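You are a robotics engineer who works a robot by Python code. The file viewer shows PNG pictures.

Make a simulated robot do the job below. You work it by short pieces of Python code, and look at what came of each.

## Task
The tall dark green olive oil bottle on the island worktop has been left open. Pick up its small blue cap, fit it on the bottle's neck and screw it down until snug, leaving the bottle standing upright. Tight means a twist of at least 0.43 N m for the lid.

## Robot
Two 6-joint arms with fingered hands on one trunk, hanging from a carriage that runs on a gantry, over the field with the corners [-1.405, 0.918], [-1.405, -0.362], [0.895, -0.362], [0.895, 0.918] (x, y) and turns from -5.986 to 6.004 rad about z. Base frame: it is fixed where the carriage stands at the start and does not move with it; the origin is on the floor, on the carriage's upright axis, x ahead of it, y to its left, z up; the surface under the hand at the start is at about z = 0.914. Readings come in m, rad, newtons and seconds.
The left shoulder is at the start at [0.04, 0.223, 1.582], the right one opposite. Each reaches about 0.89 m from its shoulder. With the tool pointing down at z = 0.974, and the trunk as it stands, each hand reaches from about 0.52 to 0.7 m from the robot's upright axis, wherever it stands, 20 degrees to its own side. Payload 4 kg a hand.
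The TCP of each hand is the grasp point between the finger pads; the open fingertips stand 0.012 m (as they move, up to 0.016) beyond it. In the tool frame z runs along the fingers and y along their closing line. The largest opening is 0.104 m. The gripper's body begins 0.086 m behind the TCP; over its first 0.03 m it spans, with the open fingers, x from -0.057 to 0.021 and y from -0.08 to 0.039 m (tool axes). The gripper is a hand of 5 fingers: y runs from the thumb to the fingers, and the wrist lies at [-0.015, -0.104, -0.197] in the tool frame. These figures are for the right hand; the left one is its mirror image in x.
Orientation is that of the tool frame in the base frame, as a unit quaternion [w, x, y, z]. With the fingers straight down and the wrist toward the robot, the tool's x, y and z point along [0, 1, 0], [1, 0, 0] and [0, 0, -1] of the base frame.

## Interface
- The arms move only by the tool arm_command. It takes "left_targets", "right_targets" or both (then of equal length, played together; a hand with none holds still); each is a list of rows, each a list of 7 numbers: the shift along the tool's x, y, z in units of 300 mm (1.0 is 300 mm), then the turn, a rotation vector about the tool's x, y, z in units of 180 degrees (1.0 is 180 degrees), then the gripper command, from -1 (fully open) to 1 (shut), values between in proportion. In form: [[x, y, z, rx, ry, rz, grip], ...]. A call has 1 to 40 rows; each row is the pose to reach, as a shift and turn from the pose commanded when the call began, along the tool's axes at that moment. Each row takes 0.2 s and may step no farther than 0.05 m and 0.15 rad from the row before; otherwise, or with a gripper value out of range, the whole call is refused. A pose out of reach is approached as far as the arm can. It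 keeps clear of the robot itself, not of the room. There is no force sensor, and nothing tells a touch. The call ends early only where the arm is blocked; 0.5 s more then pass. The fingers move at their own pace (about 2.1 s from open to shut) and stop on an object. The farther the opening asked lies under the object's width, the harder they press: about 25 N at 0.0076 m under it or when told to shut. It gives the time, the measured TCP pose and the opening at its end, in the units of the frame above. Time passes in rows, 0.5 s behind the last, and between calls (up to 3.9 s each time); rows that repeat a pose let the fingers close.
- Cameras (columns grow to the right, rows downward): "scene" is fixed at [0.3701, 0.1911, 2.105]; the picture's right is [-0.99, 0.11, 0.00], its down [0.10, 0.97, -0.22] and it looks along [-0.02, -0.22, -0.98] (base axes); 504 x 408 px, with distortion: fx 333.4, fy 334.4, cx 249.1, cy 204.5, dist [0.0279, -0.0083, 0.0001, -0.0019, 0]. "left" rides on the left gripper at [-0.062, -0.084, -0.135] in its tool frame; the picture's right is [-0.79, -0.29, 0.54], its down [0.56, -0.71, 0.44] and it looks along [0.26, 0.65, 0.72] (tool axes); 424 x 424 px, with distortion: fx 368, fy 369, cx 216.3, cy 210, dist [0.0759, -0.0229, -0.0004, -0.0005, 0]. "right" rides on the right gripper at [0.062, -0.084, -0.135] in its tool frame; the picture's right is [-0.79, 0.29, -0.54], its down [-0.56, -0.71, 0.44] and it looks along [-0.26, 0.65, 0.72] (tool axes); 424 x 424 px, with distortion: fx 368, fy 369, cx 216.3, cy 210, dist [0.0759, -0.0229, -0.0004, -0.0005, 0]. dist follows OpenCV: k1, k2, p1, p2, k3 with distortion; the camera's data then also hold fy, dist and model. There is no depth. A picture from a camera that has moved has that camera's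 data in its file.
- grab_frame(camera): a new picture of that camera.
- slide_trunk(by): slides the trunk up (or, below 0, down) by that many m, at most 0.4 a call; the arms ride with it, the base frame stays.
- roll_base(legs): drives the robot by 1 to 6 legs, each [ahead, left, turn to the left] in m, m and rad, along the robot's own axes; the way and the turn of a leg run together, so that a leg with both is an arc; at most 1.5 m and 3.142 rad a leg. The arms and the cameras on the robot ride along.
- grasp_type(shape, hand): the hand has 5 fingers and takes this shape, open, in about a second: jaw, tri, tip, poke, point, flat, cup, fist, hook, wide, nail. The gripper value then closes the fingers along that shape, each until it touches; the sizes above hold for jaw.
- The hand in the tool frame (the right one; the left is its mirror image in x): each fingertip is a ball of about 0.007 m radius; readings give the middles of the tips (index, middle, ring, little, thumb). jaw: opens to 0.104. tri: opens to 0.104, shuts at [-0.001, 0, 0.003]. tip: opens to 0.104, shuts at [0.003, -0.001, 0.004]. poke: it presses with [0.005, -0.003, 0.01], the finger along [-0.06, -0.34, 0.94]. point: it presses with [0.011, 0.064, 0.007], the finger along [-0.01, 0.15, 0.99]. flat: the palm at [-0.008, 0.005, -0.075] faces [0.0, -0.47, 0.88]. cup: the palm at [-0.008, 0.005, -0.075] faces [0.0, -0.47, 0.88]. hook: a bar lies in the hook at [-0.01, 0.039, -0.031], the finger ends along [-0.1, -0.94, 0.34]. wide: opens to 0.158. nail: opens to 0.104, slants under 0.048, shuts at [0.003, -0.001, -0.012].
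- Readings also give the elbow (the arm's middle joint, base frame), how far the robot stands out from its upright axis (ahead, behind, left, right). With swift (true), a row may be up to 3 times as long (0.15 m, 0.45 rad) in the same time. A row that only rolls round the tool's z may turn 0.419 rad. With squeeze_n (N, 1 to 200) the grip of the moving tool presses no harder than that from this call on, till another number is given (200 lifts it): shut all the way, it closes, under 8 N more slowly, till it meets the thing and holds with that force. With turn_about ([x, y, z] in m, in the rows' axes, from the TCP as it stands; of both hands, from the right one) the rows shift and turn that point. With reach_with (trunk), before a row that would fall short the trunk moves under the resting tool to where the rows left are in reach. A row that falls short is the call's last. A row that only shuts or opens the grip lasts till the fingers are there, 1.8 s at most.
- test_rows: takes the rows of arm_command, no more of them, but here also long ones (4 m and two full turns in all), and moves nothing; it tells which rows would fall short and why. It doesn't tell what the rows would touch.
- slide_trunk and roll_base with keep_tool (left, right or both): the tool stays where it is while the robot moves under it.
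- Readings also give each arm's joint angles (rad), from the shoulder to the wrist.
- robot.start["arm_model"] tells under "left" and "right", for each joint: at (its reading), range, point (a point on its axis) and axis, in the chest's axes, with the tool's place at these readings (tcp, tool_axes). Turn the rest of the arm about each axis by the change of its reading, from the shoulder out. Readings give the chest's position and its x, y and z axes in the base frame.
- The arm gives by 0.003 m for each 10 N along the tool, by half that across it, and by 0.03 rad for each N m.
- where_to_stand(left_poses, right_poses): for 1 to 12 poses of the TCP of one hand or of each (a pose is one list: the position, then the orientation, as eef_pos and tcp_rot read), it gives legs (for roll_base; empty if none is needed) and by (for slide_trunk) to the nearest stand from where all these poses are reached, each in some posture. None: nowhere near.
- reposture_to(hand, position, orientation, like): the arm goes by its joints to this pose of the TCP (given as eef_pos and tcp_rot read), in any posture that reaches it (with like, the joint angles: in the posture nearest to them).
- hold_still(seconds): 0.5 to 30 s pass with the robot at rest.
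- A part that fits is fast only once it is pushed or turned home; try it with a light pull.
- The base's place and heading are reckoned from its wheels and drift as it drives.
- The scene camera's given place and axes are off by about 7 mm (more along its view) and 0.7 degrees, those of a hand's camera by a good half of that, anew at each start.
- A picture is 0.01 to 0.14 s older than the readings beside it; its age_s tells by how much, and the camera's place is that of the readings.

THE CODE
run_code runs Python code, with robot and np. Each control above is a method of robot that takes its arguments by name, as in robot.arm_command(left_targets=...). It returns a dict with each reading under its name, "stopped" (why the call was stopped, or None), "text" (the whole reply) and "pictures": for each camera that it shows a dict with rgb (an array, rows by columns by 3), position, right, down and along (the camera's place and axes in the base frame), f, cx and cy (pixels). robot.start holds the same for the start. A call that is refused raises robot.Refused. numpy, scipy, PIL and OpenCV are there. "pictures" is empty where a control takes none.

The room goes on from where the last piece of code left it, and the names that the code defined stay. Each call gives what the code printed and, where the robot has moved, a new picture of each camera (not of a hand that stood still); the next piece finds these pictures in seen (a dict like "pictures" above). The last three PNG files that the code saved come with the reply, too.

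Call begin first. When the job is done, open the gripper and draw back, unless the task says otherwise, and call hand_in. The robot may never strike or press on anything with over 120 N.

Request:
begin()

```text
The code runs in /workdir/runs/start0.
time: 0.0
left_eef_pos: [0.3017, 0.3718, 0.9803]
left_tcp_rot: [0.0, 0.708, 0.707, 0.0]
left_opening: 0.1036
left_shape: jaw
left_fingertips: [[-0.0109, 0.0583, 0.0033], [0.0105, 0.0592, 0.0042], [0.0308, 0.0594, -0.0001], [0.0546, 0.0553, -0.0178], [-0.0002, -0.0588, 0.0017]]
left_joint angles: [-0.531, 0.353, 0.0, 1.826, 0.223, -0.639, 0.147]
left_elbow: [-0.0963, 0.3401, 1.2878]
right_eef_pos: [0.4866, -0.386, 1.3771]
right_tcp_rot: [0.001, 0.708, 0.706, -0.001]
right_opening: 0.1032
right_shape: jaw
right_fingertips: [[0.0102, 0.0582, 0.003], [-0.009, 0.059, 0.003], [-0.032, 0.0589, 0.0002], [-0.0551, 0.0544, -0.018], [0.0004, -0.0592, 0.0029]]
right_joint angles: [-0.386, 1.986, 0.0, 2.25, 0.894, -0.646, 1.264]
right_elbow: [0.1222, -0.5359, 1.7001]
trunk travel left (down, up): [-0.755, 0.045]
robot x, y, heading: [-0.0003, -0.0026, 0.004]
stands out: [0.563, 0.163, 0.435, 0.619]
chest position: [-0.0007, 0.0003, 1.5823]
chest axes: [[1.0, 0.0, 0.0], [0.0, 1.0, 0.0], [0.0, 0.0, 1.0]]
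at 0 s; pictures: scene, right, left
```

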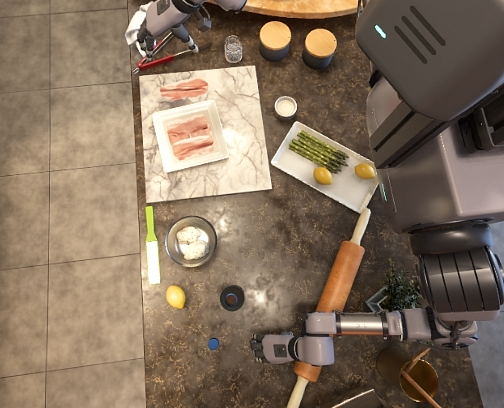

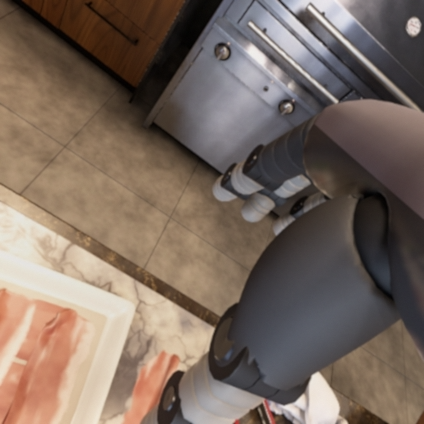

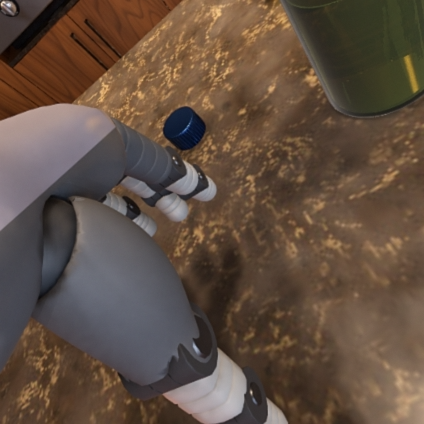

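```python
from PIL import Image
import cv2, json
S=robot.start
for k,v in S.items():
    if k not in('pictures',): print(k, v if k!='text' else '')
for c,p in S['pictures'].items():
    print(c,{k:v for k,v in p.items() if k!='rgb'})
im=Image.fromarray(S['pictures']['scene']['rgb'])
im.resize((1512,1224),Image.LANCZOS).save('scene.png')
im.crop((150,250,330,400)).resize((1260,1050),Image.LANCZOS).save('scene_crop.png')
Image.fromarray(S['pictures']['left']['rgb']).resize((1272,1272),Image.LANCZOS).save('left.png')
```

```text
stopped None
text 
time 0.0
left_eef_pos [0.3017, 0.3718, 0.9803]
left_tcp_rot [0.0, 0.708, 0.707, 0.0]
left_opening 0.1036
left_shape jaw
left_fingertips [[-0.0109, 0.0583, 0.0033], [0.0105, 0.0592, 0.0042], [0.0308, 0.0594, -0.0001], [0.0546, 0.0553, -0.0178], [-0.0002, -0.0588, 0.0017]]
left_joint angles [-0.531, 0.353, 0.0, 1.826, 0.223, -0.639, 0.147]
left_elbow [-0.0963, 0.3401, 1.2878]
right_eef_pos [0.4866, -0.386, 1.3771]
right_tcp_rot [0.001, 0.708, 0.706, -0.001]
right_opening 0.1032
right_shape jaw
right_fingertips [[0.0102, 0.0582, 0.003], [-0.009, 0.059, 0.003], [-0.032, 0.0589, 0.0002], [-0.0551, 0.0544, -0.018], [0.0004, -0.0592, 0.0029]]
right_joint angles [-0.386, 1.986, 0.0, 2.25, 0.894, -0.646, 1.264]
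right_elbow [0.1222, -0.5359, 1.7001]
trunk travel left (down, up) [-0.755, 0.045]
robot x, y, heading [-0.0003, -0.0026, 0.004]
stands out [0.563, 0.163, 0.435, 0.619]
chest position [-0.0007, 0.0003, 1.5823]
chest axes [[1.0, 0.0, 0.0], [0.0, 1.0, 0.0], [0.0, 0.0, 1.0]]
arm_model {'left': {'at': [-0.53058, 0.35325, 0.0, 1.82579, 0.2241, -0.63931, 0.14713], 'range': [[-1.15192, 2.96706], [-0.40143, 2.56563], [0.0, 0.0], [0.03491, 2.51327], [-2.86234, 2.86234], [-2.00713, 2.00713], [-3.00197, 3.00197]], 'point': [[0.04, 0.1524, 0.0], [0.04, 0.223, 0.0], [-0.009, 0.2587, -0.0835], [-0.0973, 0.342, -0.2938], [-0.0103, 0.3435, -0.3496], [0.1975, 0.3871, -0.404], [0.2306, 0.3871, -0.4479]], 'axis': [[0.0, -1.0, 0.0], [0.8625, 0.0, -0.506], [0.0, 0.0, 0.0], [-0.175, -0.9383, -0.2984], [-0.9544, 0.0873, 0.2855], [-0.1169, -0.9892, -0.0885], [-0.6021, -0.0003, 0.7985]], 'slides': [False, False, False, False, False, False, False], 'tcp': [0.302, 0.3722, -0.6012], 'tool_axes': [[-0.0002, 1.0, 0.0002], [1.0, 0.0002, 0.0003], [0.0003, 0.0002, -1.0]]}, 'right': {'at': [-0.38624, 1.98566, 0.0, 2.24903, 0.89396, -0.64664, 1.26292], 'range': [[-1.15192, 2.96706], [-0.40143, 2.56563], [0.0, 0.0], [0.03491, 2.51327], [-2.86234, 2.86234], [-2.00713, 2.00713], [-3.00197, 3.00197]], 'point': [[0.04, -0.1523, 0.0], [0.04, -0.223, 0.0], [0.0557, -0.3175, 0.0386], [0.1203, -0.5379, 0.1171], [0.2033, -0.5027, 0.0666], [0.3825, -0.4011, -0.0083], [0.4156, -0.4011, -0.0522]], 'axis': [[0.0, -1.0, 0.0], [-0.9264, 0.0, 0.3766], [0.0, 0.0, 0.0], [0.3447, 0.403, 0.8478], [0.6261, 0.5742, -0.5275], [0.7611, -0.3031, 0.5735], [0.6018, 0.0001, -0.7987]], 'slides': [False, False, False, False, False, False, False], 'tcp': [0.4869, -0.3861, -0.2056], 'tool_axes': [[0.0, 1.0, 0.0001], [1.0, 0.0, -0.0001],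 [-0.0001, 0.0001, -1.0]]}}
scene {'position': array([0.3701, 0.1911, 2.105 ]), 'right': array([-0.9943,  0.107 ,  0.    ]), 'down': array([ 0.1044,  0.9701, -0.2192]), 'along': array([-0.0235, -0.2179, -0.9757]), 'f': 333.4, 'cx': 249.1, 'cy': 204.5, 'fy': 334.4, 'dist': array([ 0.0279, -0.0083,  0.0001, -0.0019,  0.    ]), 'model': 'radial', 'age_s': 0.026}
right {'position': array([ 0.403 , -0.3252,  1.5115]), 'right': array([ 0.2886, -0.7889,  0.5426]), 'down': array([-0.7054, -0.5583, -0.4367]), 'along': array([ 0.6475, -0.2567, -0.7176]), 'f': 368.0, 'cx': 216.3, 'cy': 210.0, 'fy': 369.0, 'dist': array([ 0.0759, -0.0229, -0.0004, -0.0005,  0.    ]), 'model': 'radial', 'age_s': 0.019}
left {'position': array([0.2185, 0.3108, 1.1166]), 'right': array([-0.2885, -0.7889, -0.5426]), 'down': array([-0.7057,  0.5581, -0.4364]), 'along': array([ 0.6471,  0.257 , -0.7178]), 'f': 368.0, 'cx': 216.3, 'cy': 210.0, 'fy': 369.0, 'dist': array([ 0.0759, -0.0229, -0.0004, -0.0005,  0.    ]), 'model': 'radial', 'age_s': 0.03}
at 0 s; pictures: scene.png, scene_crop.png, left.png
```

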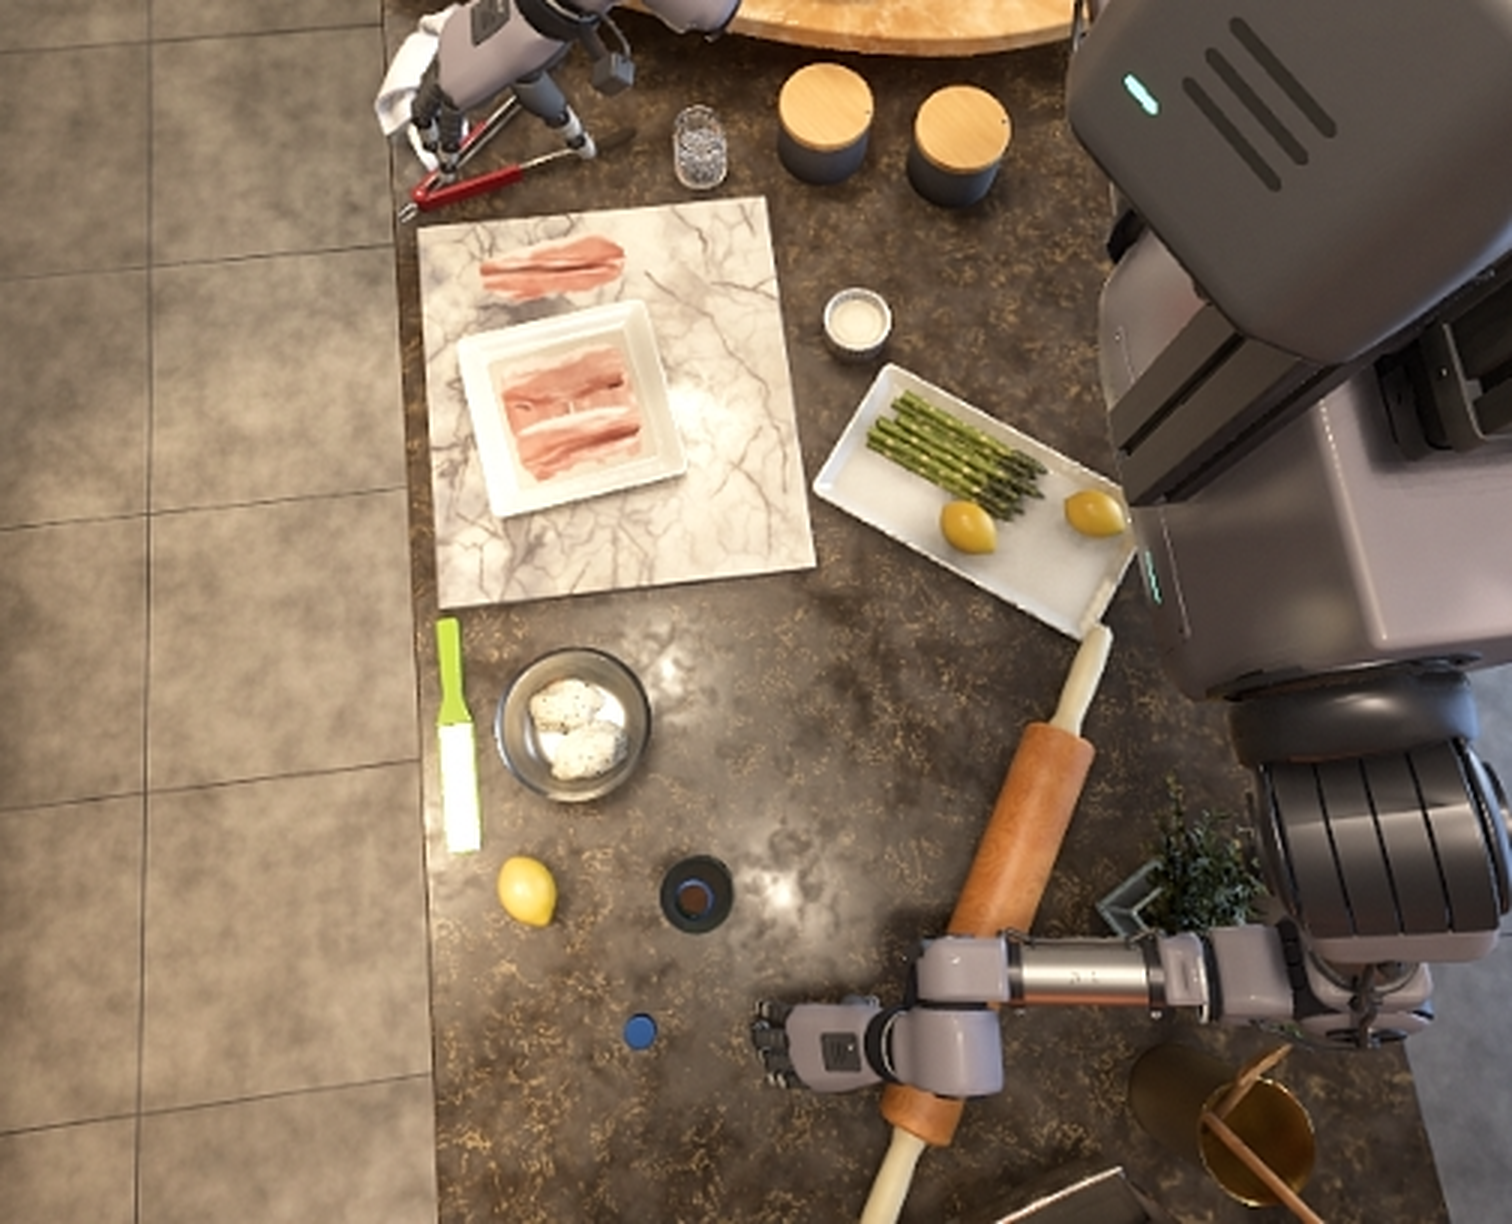

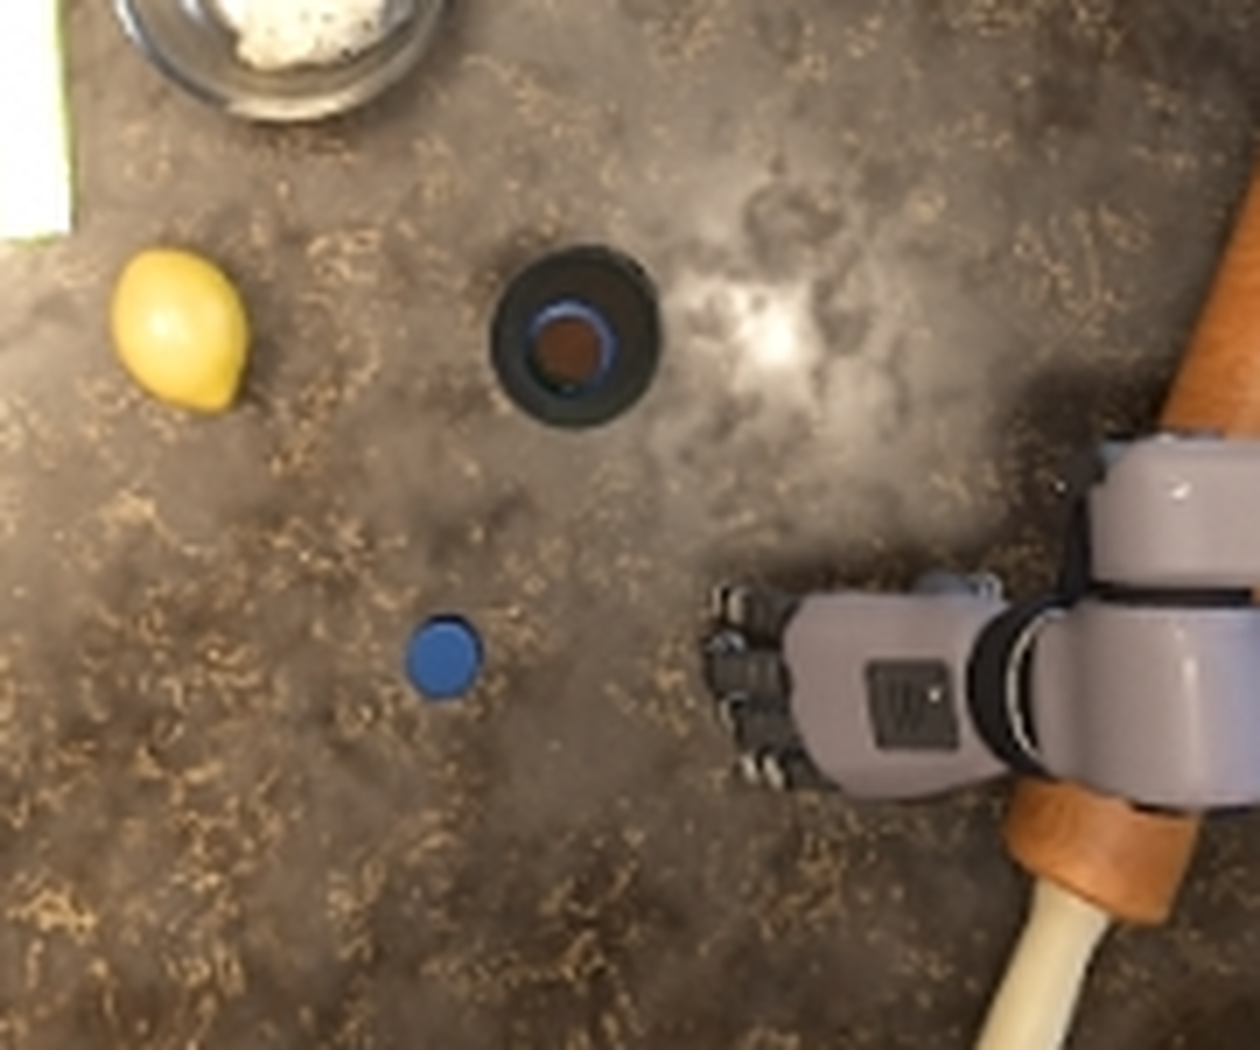

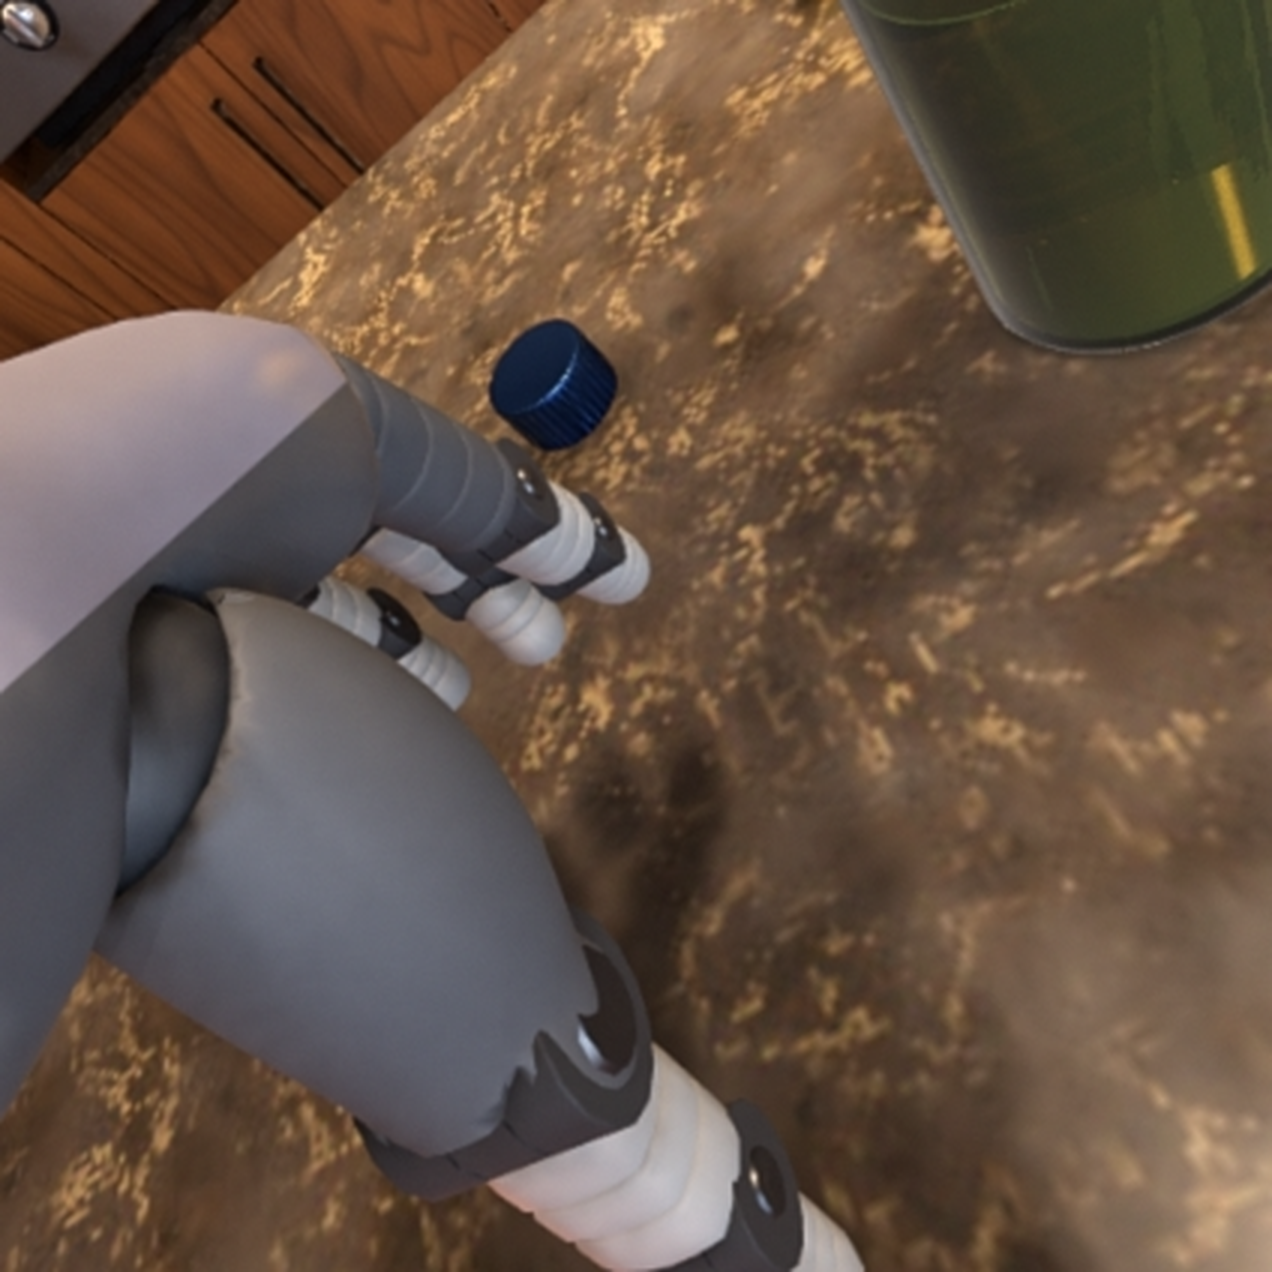

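```python
from scipy.spatial.transform import Rotation as Rot
from scipy.optimize import least_squares
np.set_printoptions(precision=4,suppress=True,linewidth=160)
def KD(p):
    return np.array([[p['f'],0,p['cx']],[0,p['fy'],p['cy']],[0,0,1.]]),np.array(p['dist'],float)
def camR(p):
    M=np.array([p['right'],p['down'],p['along']],float).T
    U,_,Vt=np.linalg.svd(M); return U@Vt
def ray(p,u,v):
    K,D=KD(p)
    x=cv2.undistortPoints(np.array([[[u,v]]],float),K,D)[0,0]
    d=camR(p)@np.array([x[0],x[1],1.]); return np.array(p['position'],float),d/np.linalg.norm(d)
def onz(p,u,v,z):
    o,d=ray(p,u,v); return o+d*(z-o[2])/d[2]
def proj(p,P):
    K,D=KD(p); P=np.atleast_2d(P).astype(float)
    Q=(P-np.array(p['position']))@camR(p)
    return cv2.projectPoints(Q,np.zeros(3),np.zeros(3),K,D)[0][:,0]
def tri(rays):
    A=np.zeros((3,3));b=np.zeros(3)
    for o,d in rays:
        M=np.eye(3)-np.outer(d,d);A+=M;b+=M@o
    P=np.linalg.solve(A,b)
    return P,[np.linalg.norm(np.cross(P-o,d)) for o,d in rays]
def q2R(q): return Rot.from_quat([q[1],q[2],q[3],q[0]]).as_matrix()
def R2q(R):
    q=Rot.from_matrix(R).as_quat(); return [q[3],q[0],q[1],q[2]]
sc=S['pictures']['scene']; lf=S['pictures']['left']
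print('cap scene',onz(sc,213.1,343.6,0.93))
print('cap left top',onz(lf,178,123,0.93))
print(tri([ray(sc,213.1,343.6),ray(lf,178,123)]))
for z in (0.914,1.1,1.15,1.2,1.25): print(z,onz(sc,231,299.5,z),onz(sc,232,298,z))
for uv in [(333,108),(350,116),(375,117),(400,109),(423,94)]: print(onz(lf,*uv,0.914))
for n,uv in dict(lemon=(175,297),bowl=(191,241),pin1=(366,212),pin2=(292,405),plant=(398,290),pot=(420,380),marble=(271,189),tray=(362,212)).items(): print(n,onz(sc,*uv,0.93))
```

```text
cap scene [0.5091 0.3806 0.93  ]
cap left top [0.4996 0.3801 0.93  ]
(array([0.5099, 0.3822, 0.9232]), [np.float64(0.00045933455868484), np.float64(0.00045933455868456193)])
0.914 [0.4387 0.2499 0.914 ] [0.4348 0.2453 0.914 ]
1.1 [0.428  0.2407 1.1   ] [0.4247 0.2368 1.1   ]
1.15 [0.4251 0.2382 1.15  ] [0.422  0.2346 1.15  ]
1.2 [0.4222 0.2357 1.2   ] [0.4193 0.2323 1.2   ]
1.25 [0.4194 0.2333 1.25  ] [0.4166 0.23   1.25  ]
[0.416  0.2732 0.914 ]
[0.4005 0.2689 0.914 ]
[0.3873 0.2587 0.914 ]
[0.3811 0.2457 0.914 ]
[0.3806 0.2313 0.914 ]
lemon [0.6254 0.2202 0.93  ]
bowl [0.5591 0.0373 0.93  ]
pin1 [-0.0724  0.0009  0.93  ]
pin2 [0.2756 0.5867 0.93  ]
plant [-0.1302  0.2782  0.93  ]
pot [-0.1417  0.558   0.93  ]
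marble [ 0.2561 -0.1203  0.93  ]
tray [-0.0582 -0.0006  0.93  ]
at 0 s; pictures: none, as the robot has not moved
```

```python
last=dict(S)
cmd={h:[np.array(S[h+'_eef_pos'],float),q2R(S[h+'_tcp_rot'])] for h in('left','right')}
grip={'left':-1.,'right':-1.}
def meas(h,r=None):
    r=r or last
    return np.array(r[h+'_eef_pos'],float),q2R(r[h+'_tcp_rot'])
def sync(h): cmd[h]=list(meas(h))
def upd(r):
    global last
    last=dict(last); last.update(r); return r
def path(h,wps,step=0.03,rstep=0.12):
    p0,R0=cmd[h]; out=[]
    for p1,R1 in wps:
        p1=np.array(p1,float); R1=R0 if R1 is None else R1
        rv=Rot.from_matrix(R0.T@R1).as_rotvec()
        n=max(1,int(np.ceil(max(np.linalg.norm(p1-p0)/step,np.linalg.norm(rv)/rstep)-1e-9)))
        for i in range(1,n+1):
            out.append((p0+(p1-p0)*i/n,R0@Rot.from_rotvec(rv*i/n).as_matrix()))
        p0,R0=p1,R1
    return out
def rows(h,poses,g=None):
    p0,R0=cmd[h]; g=grip[h] if g is None else g
    return [list(map(float,list(R0.T@(p-p0)/0.3)+list(Rot.from_matrix(R0.T@R).as_rotvec()/np.pi)+[g])) for p,R in poses]
def rep(h):
    p,R=meas(h)
    print(h,'t',last['time'],'pos',p,'err',(p-cmd[h][0])*1000,'rerr(deg,base)',np.degrees(Rot.from_matrix(R@cmd[h][1].T).as_rotvec()).round(2),'open',last[h+'_opening'],'q',last[h+'_joint angles'],'elb',last[h+'_elbow'],'stopped',last['stopped'])
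def play(h,poses,g=None,quiet=False,**kw):
    if g is not None: grip[h]=g
    for i in range(0,len(poses),40):
        ch=poses[i:i+40]
        r=upd(robot.arm_command(**{h+'_targets':rows(h,ch)},**kw))
        cmd[h]=[ch[-1][0].copy(),ch[-1][1].copy()]
        if r['stopped']:
            print('STOPPED',r['text']); rep(h); sync(h); return r
    if not quiet: rep(h)
    return r
def go(h,p,R=None,g=None,step=0.03,rstep=0.12,**kw): return play(h,path(h,[(p,R)],step,rstep),g,**kw)
def test(h,wps):
    r=robot.test_rows(**{h+'_targets':rows(h,path(h,wps,0.045,0.14))}); print(r['text']); return r
def up(p,name,s=3,box=None):
    im=Image.fromarray(p['rgb'])
    if box: im=im.crop(box)
    im.resize((int(im.width*s),int(im.height*s)),Image.LANCZOS).save(name)
RD=np.array([[0,1,0],[1,0,0],[0,0,-1.]]).T
def Rz(a): return Rot.from_euler('z',a,degrees=True).as_matrix()
test('left',[((0.30,0.372,1.30),RD)])
pics={}
r=go('left',(0.30,0.372,1.12),RD); pics['a']=r['pictures']['left']
print(r['text'])
r=go('left',(0.30,0.372,1.30),RD); pics['b']=r['pictures']['left']
up(pics['a'],'a.png',2);up(pics['b'],'b.png',2)
```

```text
left hand would fall short: row 5, 6, 7, 8 (row 5: the arm can't take that pose from this posture; short by 0.02 m and 0.0 rad; the last pose is in reach with the trunk moved by -0.35 m; with reach_with the robot looks for a place from which the rows are in reach)
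left fingertips at the last pose, as now bent (base frame): [[0.358, 0.361, 1.298], [0.359, 0.382, 1.297], [0.359, 0.403, 1.301], [0.355, 0.427, 1.319], [0.241, 0.372, 1.299]]
left t 1.5 pos [0.3004 0.3713 1.1224] err [ 0.4 -0.7  2.4] rerr(deg,base) [ 0.  0. -0.] open 0.1039 q [-0.731, 0.723, 0.0, 2.272, 0.168, -0.855, 0.602] elb [-0.1104, 0.4512, 1.3701] stopped None
Traceback (most recent call last):
  File "code3", line 49, in <module>
    r=go('left',(0.30,0.372,1.12),RD); pics['a']=r['pictures']['left']
                                                 ~~~~~~~~~~~~~^^^^^^^^
KeyError: 'left'
at 2 s; pictures: scene, left
```

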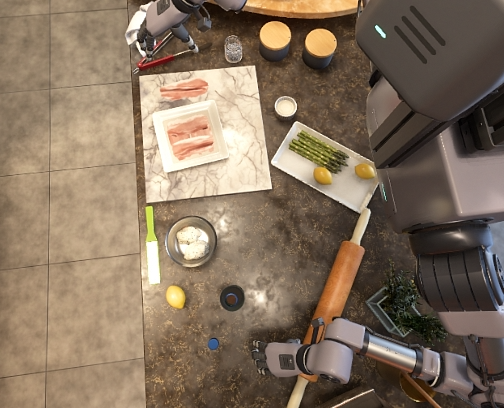

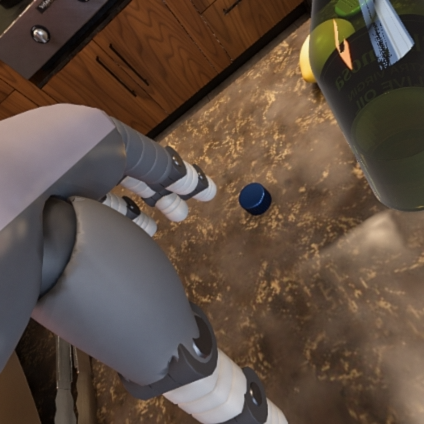

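```python
pics['a']=seen['left']; pics['0']=lf
def snap(c):
    r=robot.grab_frame(camera=c); return r['pictures'][c]
AM=S['arm_model']
def fk(h,q,pts=False):
    m=AM[h]; R=np.eye(3); t=np.zeros(3); P=[]
    for i in range(7):
        p=np.array(m['point'][i]); P.append(R@p+t)
        a=np.array(m['axis'][i],float)
        if np.linalg.norm(a)<.5: continue
        Ri=Rot.from_rotvec(a/np.linalg.norm(a)*(q[i]-m['at'][i])).as_matrix()
        t=t+R@(p-Ri@p); R=R@Ri
    tp=R@np.array(m['tcp'])+t; TR=R@np.array(m['tool_axes']).T
    return (tp,TR,np.array(P)) if pts else (tp,TR)
def chest(r=None):
    r=r or last
    return np.array(r['chest position'],float),np.array(r['chest axes'],float).T
print(fk('left',last['left_joint angles'])[0]+chest()[0], meas('left')[0], chest())
idx=[0,1,3,4,5,6]
def ik(h,p,R,q0,C=None):
    c,CR=C or chest()
    pl=CR.T@(np.array(p)-c); Rl=CR.T@R
    rg=np.array(AM[h]['range'])[idx]
    def f(x):
        q=np.zeros(7);q[idx]=x
        tp,TR=fk(h,q)
        return np.r_[tp-pl,0.2*Rot.from_matrix(TR@Rl.T).as_rotvec()]
    s=least_squares(f,np.clip(np.array(q0)[idx],rg[:,0]+1e-3,rg[:,1]-1e-3),bounds=(rg[:,0],rg[:,1]),max_nfev=60)
    q=np.zeros(7);q[idx]=s.x
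    P=fk(h,q,True)[2]@CR.T+c
    return q,np.linalg.norm(s.fun),P
pa=pics['a']
up(pa,'a.png',3)
print({k:v for k,v in pa.items() if k!='rgb'})
import time
t=time.time()
for x in (0.40,0.45,0.5,0.55):
  for z in (1.2,1.3,1.35):
    q,e,P=ik('left',(x,0.372,z),RD,last['left_joint angles']); print(x,z,q,round(e,4),P[3])
print(time.time()-t)
```

```text
[0.3008 0.3712 1.122 ] [0.3004 0.3713 1.1224] (array([-0.0007,  0.0002,  1.5823]), array([[ 1.    ,  0.    ,  0.    ],
       [ 0.    ,  1.    ,  0.0001],
       [ 0.    , -0.0001,  1.    ]]))
{'position': array([0.2182, 0.3093, 1.2569]), 'right': array([-0.2878, -0.7883, -0.5439]), 'down': array([-0.7065,  0.5582, -0.4351]), 'along': array([ 0.6465,  0.259 , -0.7176]), 'f': 368.0, 'cx': 216.3, 'cy': 210.0, 'fy': 369.0, 'dist': array([ 0.0759, -0.0229, -0.0004, -0.0005,  0.    ]), 'model': 'radial', 'age_s': 0.034}
0.4 1.2 [-0.3027  0.7193  0.      2.2871  0.4181 -1.2399  0.475 ] 0.0 [-0.009   0.4499  1.3261]
0.4 1.3 [-0.3182  1.2444  0.      2.4609  0.6185 -1.2131  0.914 ] 0.008 [0.0335 0.5491 1.4679]
0.4 1.35 [-0.1171  1.2503  0.      2.5101  0.777  -1.4002  0.8958] 0.016 [0.0567 0.5498 1.471 ]
0.45 1.2 [-0.0761  0.5405  0.      2.1449  0.4055 -1.3641  0.2894] 0.0 [0.047  0.4002 1.2857]
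0.45 1.3 [ 0.043   0.7574  0.      2.3127  0.6016 -1.5575  0.4827] 0.0 [0.0803 0.4596 1.3337]
0.45 1.35 [-0.3611  1.7518  0.      2.3687  0.7739 -0.8515  1.2117] 0.0 [0.0895 0.5617 1.6295]
0.5 1.2 [ 0.1066  0.4223  0.      1.9797  0.3642 -1.4103  0.1657] 0.0 [0.1028 0.3642 1.2734]
0.5 1.3 [ 0.2531  0.5268  0.      2.1301  0.4855 -1.6705  0.2713] 0.0 [0.1431 0.3961 1.3018]
0.5 1.35 [ 0.3614  0.5659  0.      2.1714  0.5566 -1.7993  0.3162] 0.0 [0.1703 0.4076 1.3212]
0.55 1.2 [ 0.2689  0.3385  0.      1.7937  0.3183 -1.405   0.0744] 0.0 [0.1547 0.3374 1.2774]
0.55 1.3 [ 0.412   0.3973  0.      1.9326  0.3879 -1.6719  0.138 ] 0.0 [0.1941 0.3563 1.3036]
0.55 1.35 [ 0.513   0.4155  0.      1.9673  0.4233 -1.801   0.1606] 0.0 [0.2202 0.362  1.3228]
0.9462828636169434
at 2 s; pictures: a.png
```

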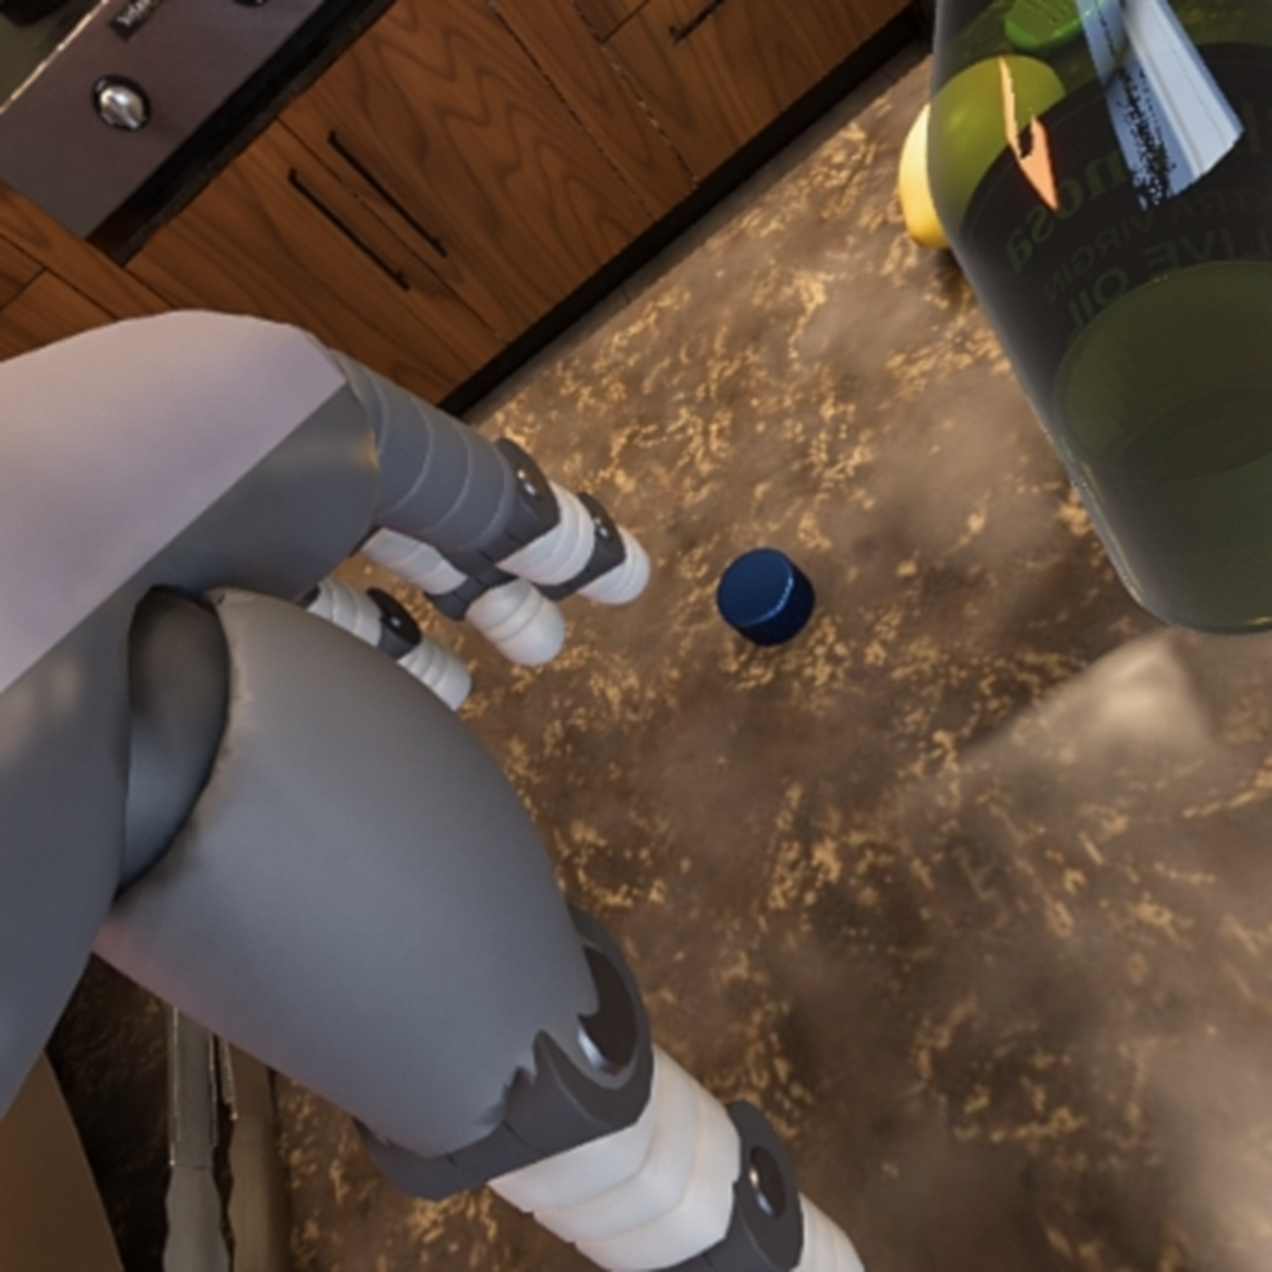

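```python
def Rside(yaw,pitch=0):
    # right hand, index side up; tool z horizontal at yaw; pitch>0 points fingers down
    R=np.array([[0,0,1.],[0,-1,0],[1,0,0]]).T
    return Rz(yaw)@Rot.from_euler('y',pitch,degrees=True).as_matrix()@R
C0=(np.array([0,0,1.582]),np.eye(3))
qL0=[0.1,0.4,0,1.98,0.36,-1.4,0.16]
t=time.time()
for bx,by in [(0.42,0.236),(0.5,0.1),(0.5,0.0),(0.42,0.0),(0.55,0.1),(0.5,0.2),(0.45,0.1)]:
    out=[]
    for sg in(1,-1):
        q=qL0; lim=None; zmin=9
        for a in range(0,200,15):
            q,e,P=ik('left',(bx,by,1.2),Rz(sg*a)@RD,q,C0)
            if e>0.001: break
            lim=sg*a; zmin=min(zmin,P[3][2])
        out.append((lim,round(zmin,2)))
    rr=[]
    for yaw in (30,60,90):
        q,e,P=ik('right',(bx,by,1.0),Rside(yaw),[0.3,0.2,0,1.2,0,0,0],C0)
        rr.append((yaw,round(e,3),q.round(2),P[3].round(2)))
    print(bx,by,out)
    for x in rr: print('    ',x)
print(time.time()-t)
```

```text
0.42 0.236 [(15, np.float64(1.24)), (-90, np.float64(1.24))]
     (30, np.float64(0.173), array([ 0.25, -0.4 ,  0.  ,  0.07, -0.39,  1.1 ,  1.3 ]), array([ 0.15, -0.09,  1.28]))
     (60, np.float64(0.038), array([ 0.24, -0.4 ,  0.  ,  0.25,  2.75, -0.85, -1.77]), array([ 0.14, -0.09,  1.28]))
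     (90, np.float64(0.029), array([ 0.34, -0.35,  0.  ,  0.38,  2.01, -0.78, -1.13]), array([ 0.18, -0.1 ,  1.29]))
0.5 0.1 [(None, 9), (None, 9)]
     (30, np.float64(0.078), array([ 0.04, -0.29,  0.  ,  0.78,  2.86, -0.59, -1.66]), array([ 0.08, -0.12,  1.25]))
     (60, np.float64(0.018), array([ 0.34, -0.22,  0.  ,  0.28,  2.72, -0.86, -1.54]), array([ 0.18, -0.15,  1.27]))
     (90, np.float64(0.027), array([ 0.45, -0.15,  0.  ,  0.38,  1.99, -0.89, -0.92]), array([ 0.21, -0.17,  1.29]))
0.5 0.0 [(None, 9), (None, 9)]
     (30, np.float64(0.075), array([-0.12, -0.4 ,  0.  ,  1.35,  1.24,  0.11, -0.06]), array([ 0.03, -0.09,  1.26]))
     (60, np.float64(0.001), array([ 0.33, -0.07,  0.  ,  0.28,  2.68, -0.97, -1.38]), array([ 0.18, -0.2 ,  1.27]))
     (90, np.float64(0.019), array([ 0.45, -0.  ,  0.  ,  0.37,  2.02, -1.05, -0.86]), array([ 0.22, -0.22,  1.29]))
0.42 0.0 [(None, 9), (None, 9)]
     (30, np.float64(0.058), array([-0.22, -0.18,  0.  ,  1.08,  2.86, -0.6 , -1.54]), array([-0.  , -0.16,  1.25]))
     (60, np.float64(0.0), array([-0.06, -0.09,  0.  ,  0.88,  2.56, -0.81, -1.24]), array([ 0.05, -0.19,  1.24]))
     (90, np.float64(0.0), array([ 0.19,  0.  ,  0.  ,  0.69,  2.02, -1.09, -0.81]), array([ 0.13, -0.22,  1.25]))
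0.55 0.1 [(None, 9), (None, 9)]
     (30, np.float64(0.098), array([ 0.06, -0.4 ,  0.  ,  1.14,  1.8 ,  0.03, -0.63]), array([ 0.09, -0.09,  1.27]))
     (60, np.float64(0.034), array([ 0.41, -0.21,  0.  ,  0.29,  2.7 , -0.73, -1.49]), array([ 0.2 , -0.15,  1.29]))
     (90, np.float64(0.046), array([ 0.51, -0.16,  0.  ,  0.38,  1.93, -0.8 , -0.84]), array([ 0.23, -0.17,  1.3 ]))
0.5 0.2 [(15, np.float64(1.26)), (-75, np.float64(1.25))]
     (30, np.float64(0.102), array([ 0.11, -0.4 ,  0.  ,  0.65,  2.86, -0.6 , -1.78]), array([ 0.1 , -0.09,  1.27]))
     (60, np.float64(0.045), array([ 0.35, -0.36,  0.  ,  0.28,  2.77, -0.72, -1.69]), array([ 0.18, -0.1 ,  1.29]))
     (90, np.float64(0.046), array([ 0.45, -0.3 ,  0.  ,  0.39,  1.94, -0.71, -0.97]), array([ 0.21, -0.12,  1.3 ]))
0.45 0.1 [(None, 9), (None, 9)]
     (30, np.float64(0.07), array([-0.09, -0.32,  0.  ,  0.87,  2.86, -0.65, -1.69]), array([ 0.04, -0.12,  1.25]))
     (60, np.float64(0.005), array([ 0.26, -0.23,  0.  ,  0.28,  2.74, -0.97, -1.57]), array([ 0.15, -0.15,  1.27]))
     (90, np.float64(0.011), array([ 0.38, -0.15,  0.  ,  0.37,  2.04, -0.99, -1.  ]), array([ 0.19, -0.17,  1.28]))
4.598025321960449
at 2 s; pictures: none, as the robot has not moved
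```

```python
def bfk(h,X):
    m=AM[h]; N=len(X); R=np.tile(np.eye(3),(N,1,1)); t=np.zeros((N,3)); P=[];A=[]
    for k,i in enumerate(idx):
        p=np.array(m['point'][i]); a=np.array(m['axis'][i],float); a/=np.linalg.norm(a)
        P.append(R@p+t); A.append(R@a)
        th=X[:,k]-m['at'][i]; Kx=np.array([[0,-a[2],a[1]],[a[2],0,-a[0]],[-a[1],a[0],0]])
        Ri=np.eye(3)+np.sin(th)[:,None,None]*Kx+(1-np.cos(th))[:,None,None]*(Kx@Kx)
        t=t+np.einsum('nij,nj->ni',R,p-Ri@p); R=R@Ri
    return R@np.array(m['tcp'])+t,R@np.array(m['tool_axes']).T,np.stack(P,1),np.stack(A,1)
def bik(h,Pt,Rt,X,it=40,mar=0.0):
    rg=np.array(AM[h]['range'])[idx]; X=np.clip(X.copy(),rg[:,0]+mar,rg[:,1]-mar)
    for k in range(it):
        tp,TR,P,A=bfk(h,X)
        e=np.concatenate([Pt-tp,0.25*Rot.from_matrix(Rt@TR.transpose(0,2,1)).as_rotvec()],1)
        J=np.concatenate([np.cross(A,tp[:,None]-P),0.25*A],2).transpose(0,2,1)
        lam=1e-5+0.05*(e**2).sum(1)
        d=np.linalg.solve(J.transpose(0,2,1)@J+lam[:,None,None]*np.eye(6),(J.transpose(0,2,1)@e[...,None]))[...,0]
        d*=np.minimum(1,0.5/np.maximum(np.abs(d).max(1),1e-9))[:,None]
        X=np.clip(X+d,rg[:,0]+mar,rg[:,1]-mar)
    return X,np.linalg.norm(e,axis=1),P
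rng=np.random.default_rng(0)
def allik(h,p,R,n=40):
    rg=np.array(AM[h]['range'])[idx]
    X=rng.uniform(rg[:,0],rg[:,1],(n,6))
    X,e,P=bik(h,np.tile(p,(n,1)),np.tile(R,(n,1,1)),X,50)
    out=[]
    for x,ee,pp in zip(X,e,P):
        if ee<5e-4 and all(np.abs(x-o[0]).max()>0.05 for o in out): out.append((x,pp))
    return out
t=time.time()
for bx,by,bz in [(0.42,0.0,-0.38),(0.5,0,-0.38),(0.42,0.236,-0.38)]:
    print(bx,by,bz)
    for a in range(-180,91,30):
        o=allik('left',np.array([bx,by,bz]),Rz(a)@RD)
        print('  ',a,[ (x.round(2).tolist(),pp[2].round(2).tolist()) for x,pp in o])
print(time.time()-t)
```

```text
0.42 0.0 -0.38
   -180 []
   -150 []
   -120 []
   -90 [([0.26, -0.22, 1.73, -2.68, 1.92, 1.8], [0.15, 0.15, -0.32])]
   -60 []
   -30 []
   0 []
   30 []
   60 []
   90 []
0.5 0 -0.38
   -180 []
   -150 []
   -120 [([0.65, -0.18, 1.11, -2.65, 1.99, 1.33], [0.27, 0.16, -0.25])]
   -90 [([0.49, -0.16, 1.39, -2.63, 1.8, 1.79], [0.23, 0.17, -0.29])]
   -60 [([0.33, -0.21, 1.65, -2.8, 1.62, 2.21], [0.18, 0.15, -0.31])]
   -30 []
   0 []
   30 []
   60 []
   90 []
0.42 0.236 -0.38
   -180 []
   -150 []
   -120 []
   -90 [([0.22, 0.32, 2.02, 1.09, -1.98, -1.04], [0.14, 0.33, -0.31]), ([0.25, 0.49, 1.63, -1.98, 1.8, 1.78], [0.15, 0.38, -0.29])]
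   -60 [([0.09, 0.59, 1.83, -2.03, 1.45, 2.3], [0.1, 0.42, -0.28]), ([0.07, 0.32, 2.18, 0.86, -1.72, -0.63], [0.09, 0.33, -0.32])]
   -30 [([-0.01, 0.63, 2.04, -2.31, 1.3, 2.91], [0.07, 0.43, -0.28]), ([-0.02, 0.11, 2.28, 0.4, -1.65, -0.33], [0.06, 0.26, -0.34]), ([-1.1, 2.49, 2.06, -0.71, -0.48, 2.67], [0.3, 0.43, 0.1])]
   0 [([-0.04, 0.5, 2.21, -2.76, 1.47, -2.85], [0.06, 0.39, -0.3]), ([-0.04, -0.2, 2.26, -0.16, -1.57, -0.13], [0.06, 0.15, -0.34])]
   30 []
   60 [([0.02, -0.11, 2.28, 2.46, 1.84, -2.46], [0.08, 0.19, -0.34])]
   90 []
3.0059850215911865
at 2 s; pictures: none, as the robot has not moved
```

```python
def arc(h,p,seeds,angs,Rf):
    # longest continuous run per seed
    best=[]
    for a0,x0 in seeds:
        res={a0:x0}
        for sg in(1,-1):
            x=x0[None]; a=a0
            while True:
                a+=sg*10
                if abs(a)>260: break
                x2,e,P=bik(h,p[None],Rf(a)[None],x,10,mar=0.04)
                if e[0]>5e-4 or np.abs(x2-x).max()>0.7: break
                x=x2; res[a]=x[0]
        best.append((min(res),max(res),res))
    return best
t=time.time()
for cz in (1.62,1.5):
  for bx in (0.40,0.48,0.56,0.64):
    for by in (-0.05,0.05,0.15):
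        p=np.array([bx,by,1.2-cz]); seeds=[]
        for a in (-90,-50,-10):
            for x,pp in allik('left',p,Rz(a)@RD,24): seeds.append((a,x))
        A=sorted(set((a,b,round(float(r[a][3]),1)) for a,b,r in arc('left',p,seeds,None,lambda a:Rz(a)@RD)),key=lambda s:s[0]-s[1])[:2]
        rr=[]
        for pitch in (0,25):
            for yaw in (30,50,70,90,110):
                if allik('right',np.array([bx,by,1.02-cz]),Rside(yaw,pitch),16): rr.append((yaw,pitch))
        print(cz,bx,by,A,rr,flush=True)
print(time.time()-t)
```

```text
1.62 0.4 -0.05 [(-90, -90, -2.8)] [(30, 0), (50, 0), (70, 0), (90, 0), (30, 25), (50, 25), (70, 25), (90, 25), (110, 25)]
1.62 0.4 0.05 [(-100, -50, -2.5)] [(70, 0), (30, 25), (50, 25), (70, 25), (90, 25), (110, 25)]
1.62 0.4 0.15 [(-100, -20, -2.2), (-80, -40, 0.6)] [(90, 25), (110, 25)]
1.62 0.48 -0.05 [(-130, -80, -2.8)] [(30, 25), (50, 25), (70, 25), (90, 25), (110, 25)]
1.62 0.48 0.05 [(-110, -50, -2.5), (-90, -80, 0.4)] [(30, 25), (50, 25), (70, 25), (90, 25)]
1.62 0.48 0.15 [(-110, -20, -2.4), (-90, -20, 0.7)] [(70, 25), (90, 25)]
1.62 0.56 -0.05 [(-120, -70, -2.6)] [(30, 25), (50, 25), (70, 25)]
1.62 0.56 0.05 [(-140, -50, 0.4), (-140, -60, 0.4)] [(70, 25)]
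1.62 0.56 0.15 [(-140, -20, -2.7), (-100, 0, 0.6)] []
1.62 0.64 -0.05 [(-70, -50, -2.6)] []
1.62 0.64 0.05 [(-90, -30, 0.5), (-80, -40, -2.5)] []
1.62 0.64 0.15 [(-90, 40, 0.6), (-90, -30, -2.4)] []
1.5 0.4 -0.05 [] [(50, 0), (70, 0), (90, 0), (110, 0), (30, 25), (50, 25), (70, 25), (90, 25), (110, 25)]
1.5 0.4 0.05 [(-60, -50, -2.7)] [(50, 0), (70, 0), (90, 0), (110, 0), (70, 25), (90, 25), (110, 25)]
1.5 0.4 0.15 [(-80, -40, -2.1)] [(90, 0), (110, 0), (110, 25)]
1.5 0.48 -0.05 [(-90, -80, -2.7)] [(50, 0), (70, 0), (90, 0), (110, 0), (30, 25), (50, 25), (70, 25), (90, 25), (110, 25)]
1.5 0.48 0.05 [(-80, -50, -2.5)] [(50, 0), (70, 0), (90, 0), (110, 0), (70, 25), (90, 25), (110, 25)]
1.5 0.48 0.15 [(-90, -30, -2.2), (-80, -30, -2.2)] [(90, 0), (110, 0), (90, 25), (110, 25)]
1.5 0.56 -0.05 [(-140, -70, -2.7)] [(50, 0), (70, 0), (90, 0), (30, 25), (50, 25), (70, 25), (90, 25), (110, 25)]
1.5 0.56 0.05 [(-100, -50, -2.5)] [(50, 0), (70, 0), (90, 0), (70, 25), (90, 25), (110, 25)]
1.5 0.56 0.15 [(-90, -20, -2.3), (-60, -10, 0.5)] [(70, 0), (110, 25)]
1.5 0.64 -0.05 [(-90, -60, -2.6), (-90, -90, 0.4)] [(30, 0), (50, 0), (70, 0), (30, 25), (50, 25), (70, 25), (90, 25)]
1.5 0.64 0.05 [(-110, -40, 0.6), (-100, -40, -2.5)] [(70, 25), (90, 25)]
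1.5 0.64 0.15 [(-110, 10, 0.6), (-100, -30, -2.5)] []
27.09150528907776
at 2 s; pictures: none, as the robot has not moved
```

```python
def sim(h,poses,q0=None,C=None,every=1,show=True):
    c,CR=C or chest()
    x=np.array(q0 if q0 is not None else last[h+'_joint angles'])[idx][None]
    out=[]
    for i,(p,R) in enumerate(poses):
        x,e,P=bik(h,(CR.T@(p-c))[None],(CR.T@R)[None],x,15)
        Pw=P[0]@CR.T+c; out.append((x[0].copy(),e[0],Pw))
        if show and (i%every==0 or i==len(poses)-1): print(i,p.round(3),'q',x[0].round(2),'e %.4f'%e[0],'elb',Pw[2].round(2),'wr',Pw[4].round(2))
    return out
# camera mount from the readings
def mount(h,p,r=None):
    tp,TR=meas(h,r); return TR.T@(np.array(p['position'])-tp),TR.T@camR(p)
MT={'left':mount('left',lf,S),'right':mount('right',S['pictures']['right'],S)}
print(MT)
def vcam(h,tp,TR):
    p=dict(lf); o,M=MT[h]; M=TR@M
    p.update(position=tp+TR@o,right=M[:,0],down=M[:,1],along=M[:,2]); return p
for tp,a in [((0.42,0.40,1.22),-70),((0.42,0.40,1.22),-50),((0.42,0.40,1.25),-60)]:
    v=vcam('left',np.array(tp),Rz(a)@RD)
    print(tp,a,proj(v,[[0.422,0.236,z] for z in(0.914,1.1,1.2,1.25)]).round().tolist())
sim('left',path('left',[((0.38,0.40,1.16),RD),((0.42,0.41,1.24),Rz(-60)@RD)]));
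```

```text
{'left': (array([-0.0611, -0.0831, -0.1363]), array([[-0.7893,  0.5572,  0.2579],
       [-0.2874, -0.7065,  0.6467],
       [ 0.5426,  0.4364,  0.7178]])), 'right': (array([ 0.0602, -0.0838, -0.1346]), array([[-0.7896, -0.5591, -0.2528],
       [ 0.2908, -0.7038,  0.6482],
       [-0.5403,  0.4383,  0.7183]]))}
(0.42, 0.4, 1.22) -70 [[347.0, 233.0], [287.0, 153.0], [232.0, 76.0], [190.0, 19.0]]
(0.42, 0.4, 1.22) -50 [[397.0, 228.0], [352.0, 137.0], [308.0, 45.0], [275.0, -27.0]]
(0.42, 0.4, 1.25) -60 [[376.0, 238.0], [329.0, 161.0], [285.0, 89.0], [254.0, 36.0]]
0 [0.32  0.379 1.13 ] q [-0.68  0.77  2.26  0.22 -0.88  0.61] e 0.0000 elb [-0.09  0.46  1.37] wr [0.22 0.39 1.33]
1 [0.34  0.386 1.14 ] q [-0.61  0.81  2.24  0.28 -0.91  0.6 ] e 0.0000 elb [-0.07  0.47  1.37] wr [0.24 0.4  1.34]
2 [0.36  0.393 1.15 ] q [-0.54  0.83  2.23  0.35 -0.95  0.58] e 0.0000 elb [-0.05  0.48  1.37] wr [0.26 0.41 1.35]
3 [0.38 0.4  1.16] q [-0.46  0.84  2.2   0.41 -0.99  0.55] e 0.0000 elb [-0.04  0.48  1.36] wr [0.28 0.41 1.36]
4 [0.384 0.401 1.169] q [-0.49  0.96  2.2   0.52 -0.9   0.5 ] e 0.0000 elb [-0.03  0.51  1.39] wr [0.28 0.43 1.37]
5 [0.389 0.402 1.178] q [-0.51  1.09  2.19  0.63 -0.8   0.44] e 0.0000 elb [-0.01  0.53  1.43] wr [0.29 0.44 1.38]
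6 [0.393 0.403 1.187] q [-0.54  1.22  2.18  0.76 -0.69  0.36] e 0.0000 elb [0.   0.55 1.47] wr [0.3  0.45 1.38]
7 [0.398 0.404 1.196] q [-0.58  1.36  2.16  0.9  -0.57  0.27] e 0.0000 elb [0.03 0.56 1.51] wr [0.31 0.46 1.39]
8 [0.402 0.406 1.204] q [-0.59  1.49  2.14  1.09 -0.47  0.11] e 0.0009 elb [0.04 0.56 1.53] wr [0.32 0.48 1.4 ]
9 [0.407 0.407 1.213] q [-0.6   1.62  2.11  1.36 -0.4  -0.13] e 0.0000 elb [0.07 0.57 1.58] wr [0.34 0.49 1.41]
10 [0.411 0.408 1.222] q [-0.68  1.93  2.05  2.05 -0.21 -0.68] e 0.0001 elb [0.14 0.55 1.66] wr [0.35 0.49 1.42]
11 [0.416 0.409 1.231] q [-0.63  1.94  2.06  2.08 -0.26 -0.77] e 0.0174 elb [0.16 0.53 1.69] wr [0.36 0.49 1.44]
12 [0.42 0.41 1.24] q [-0.79  2.25  1.75  2.86 -0.49 -1.83] e 0.1134 elb [0.21 0.49 1.71] wr [0.4  0.52 1.46]
at 2 s; pictures: none, as the robot has not moved
```

```python
sim('left',path('left',[((0.33,0.39,1.05),RD),((0.42,0.40,1.03),Rz(-15)@RD),((0.507,0.385,1.02),Rz(-35)@RD),((0.507,0.381,0.925),Rz(-35)@RD),((0.52,0.41,1.1),Rz(-35)@RD),((0.52,0.41,1.28),Rz(-35)@RD),((0.50,0.41,1.28),Rz(-80)@RD)]),every=2);
```

```text
0 [0.31  0.378 1.097] q [-0.66  0.64  2.18  0.21 -0.84  0.48] e 0.0000 elb [-0.11  0.43  1.35] wr [0.21 0.39 1.29]
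2 [0.33 0.39 1.05] q [-0.53  0.52  2.    0.27 -0.79  0.3 ] e 0.0000 elb [-0.09  0.4   1.31] wr [0.23 0.4  1.25]
4 [0.375 0.395 1.04 ] q [-0.37  0.52  1.88  0.47 -0.83  0.03] e 0.0000 elb [-0.04  0.39  1.29] wr [0.27 0.42 1.24]
6 [0.42 0.4  1.03] q [-0.19  0.5   1.72  0.64 -0.88 -0.24] e 0.0000 elb [0.01 0.39 1.28] wr [0.32 0.44 1.23]
8 [0.478 0.39  1.023] q [ 0.06  0.44  1.49  0.81 -1.01 -0.64] e 0.0000 elb [0.09 0.37 1.27] wr [0.39 0.45 1.22]
10 [0.507 0.384 0.996] q [ 0.22  0.39  1.24  0.87 -1.03 -0.89] e 0.0000 elb [0.14 0.35 1.28] wr [0.43 0.46 1.19]
12 [0.507 0.382 0.949] q [ 0.29  0.34  1.    0.91 -0.93 -1.05] e 0.0000 elb [0.16 0.34 1.28] wr [0.43 0.45 1.15]
14 [0.509 0.386 0.954] q [ 0.3   0.35  1.01  0.91 -0.94 -1.05] e 0.0000 elb [0.16 0.34 1.28] wr [0.43 0.46 1.15]
16 [0.514 0.395 1.013] q [ 0.24  0.42  1.26  0.89 -1.06 -0.88] e 0.0000 elb [0.14 0.36 1.28] wr [0.44 0.47 1.21]
18 [0.518 0.405 1.071] q [ 0.22  0.49  1.43  0.9  -1.17 -0.75] e 0.0000 elb [0.13 0.39 1.29] wr [0.44 0.48 1.27]
20 [0.52 0.41 1.13] q [ 0.22  0.57  1.58  0.94 -1.26 -0.62] e 0.0000 elb [0.13 0.41 1.31] wr [0.44 0.48 1.33]
22 [0.52 0.41 1.19] q [ 0.23  0.65  1.71  0.99 -1.35 -0.5 ] e 0.0000 elb [0.13 0.43 1.32] wr [0.44 0.48 1.39]
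24 [0.52 0.41 1.25] q [ 0.28  0.73  1.81  1.05 -1.43 -0.39] e 0.0000 elb [0.14 0.45 1.34] wr [0.44 0.48 1.45]
26 [0.517 0.41  1.28 ] q [ 0.34  0.78  1.81  1.17 -1.5  -0.46] e 0.0000 elb [0.15 0.47 1.36] wr [0.45 0.49 1.48]
28 [0.511 0.41  1.28 ] q [ 0.4   0.78  1.74  1.29 -1.6  -0.69] e 0.0000 elb [0.16 0.46 1.37] wr [0.46 0.5  1.48]
30 [0.506 0.41  1.28 ] q [ 0.47  0.75  1.65  1.36 -1.74 -0.9 ] e 0.0000 elb [0.18 0.46 1.37] wr [0.48 0.51 1.48]
32 [0.5  0.41 1.28] q [ 0.54  0.71  1.57  1.38 -1.9  -1.11] e 0.0000 elb [0.2  0.45 1.37] wr [0.5  0.52 1.48]
at 2 s; pictures: none, as the robot has not moved
```

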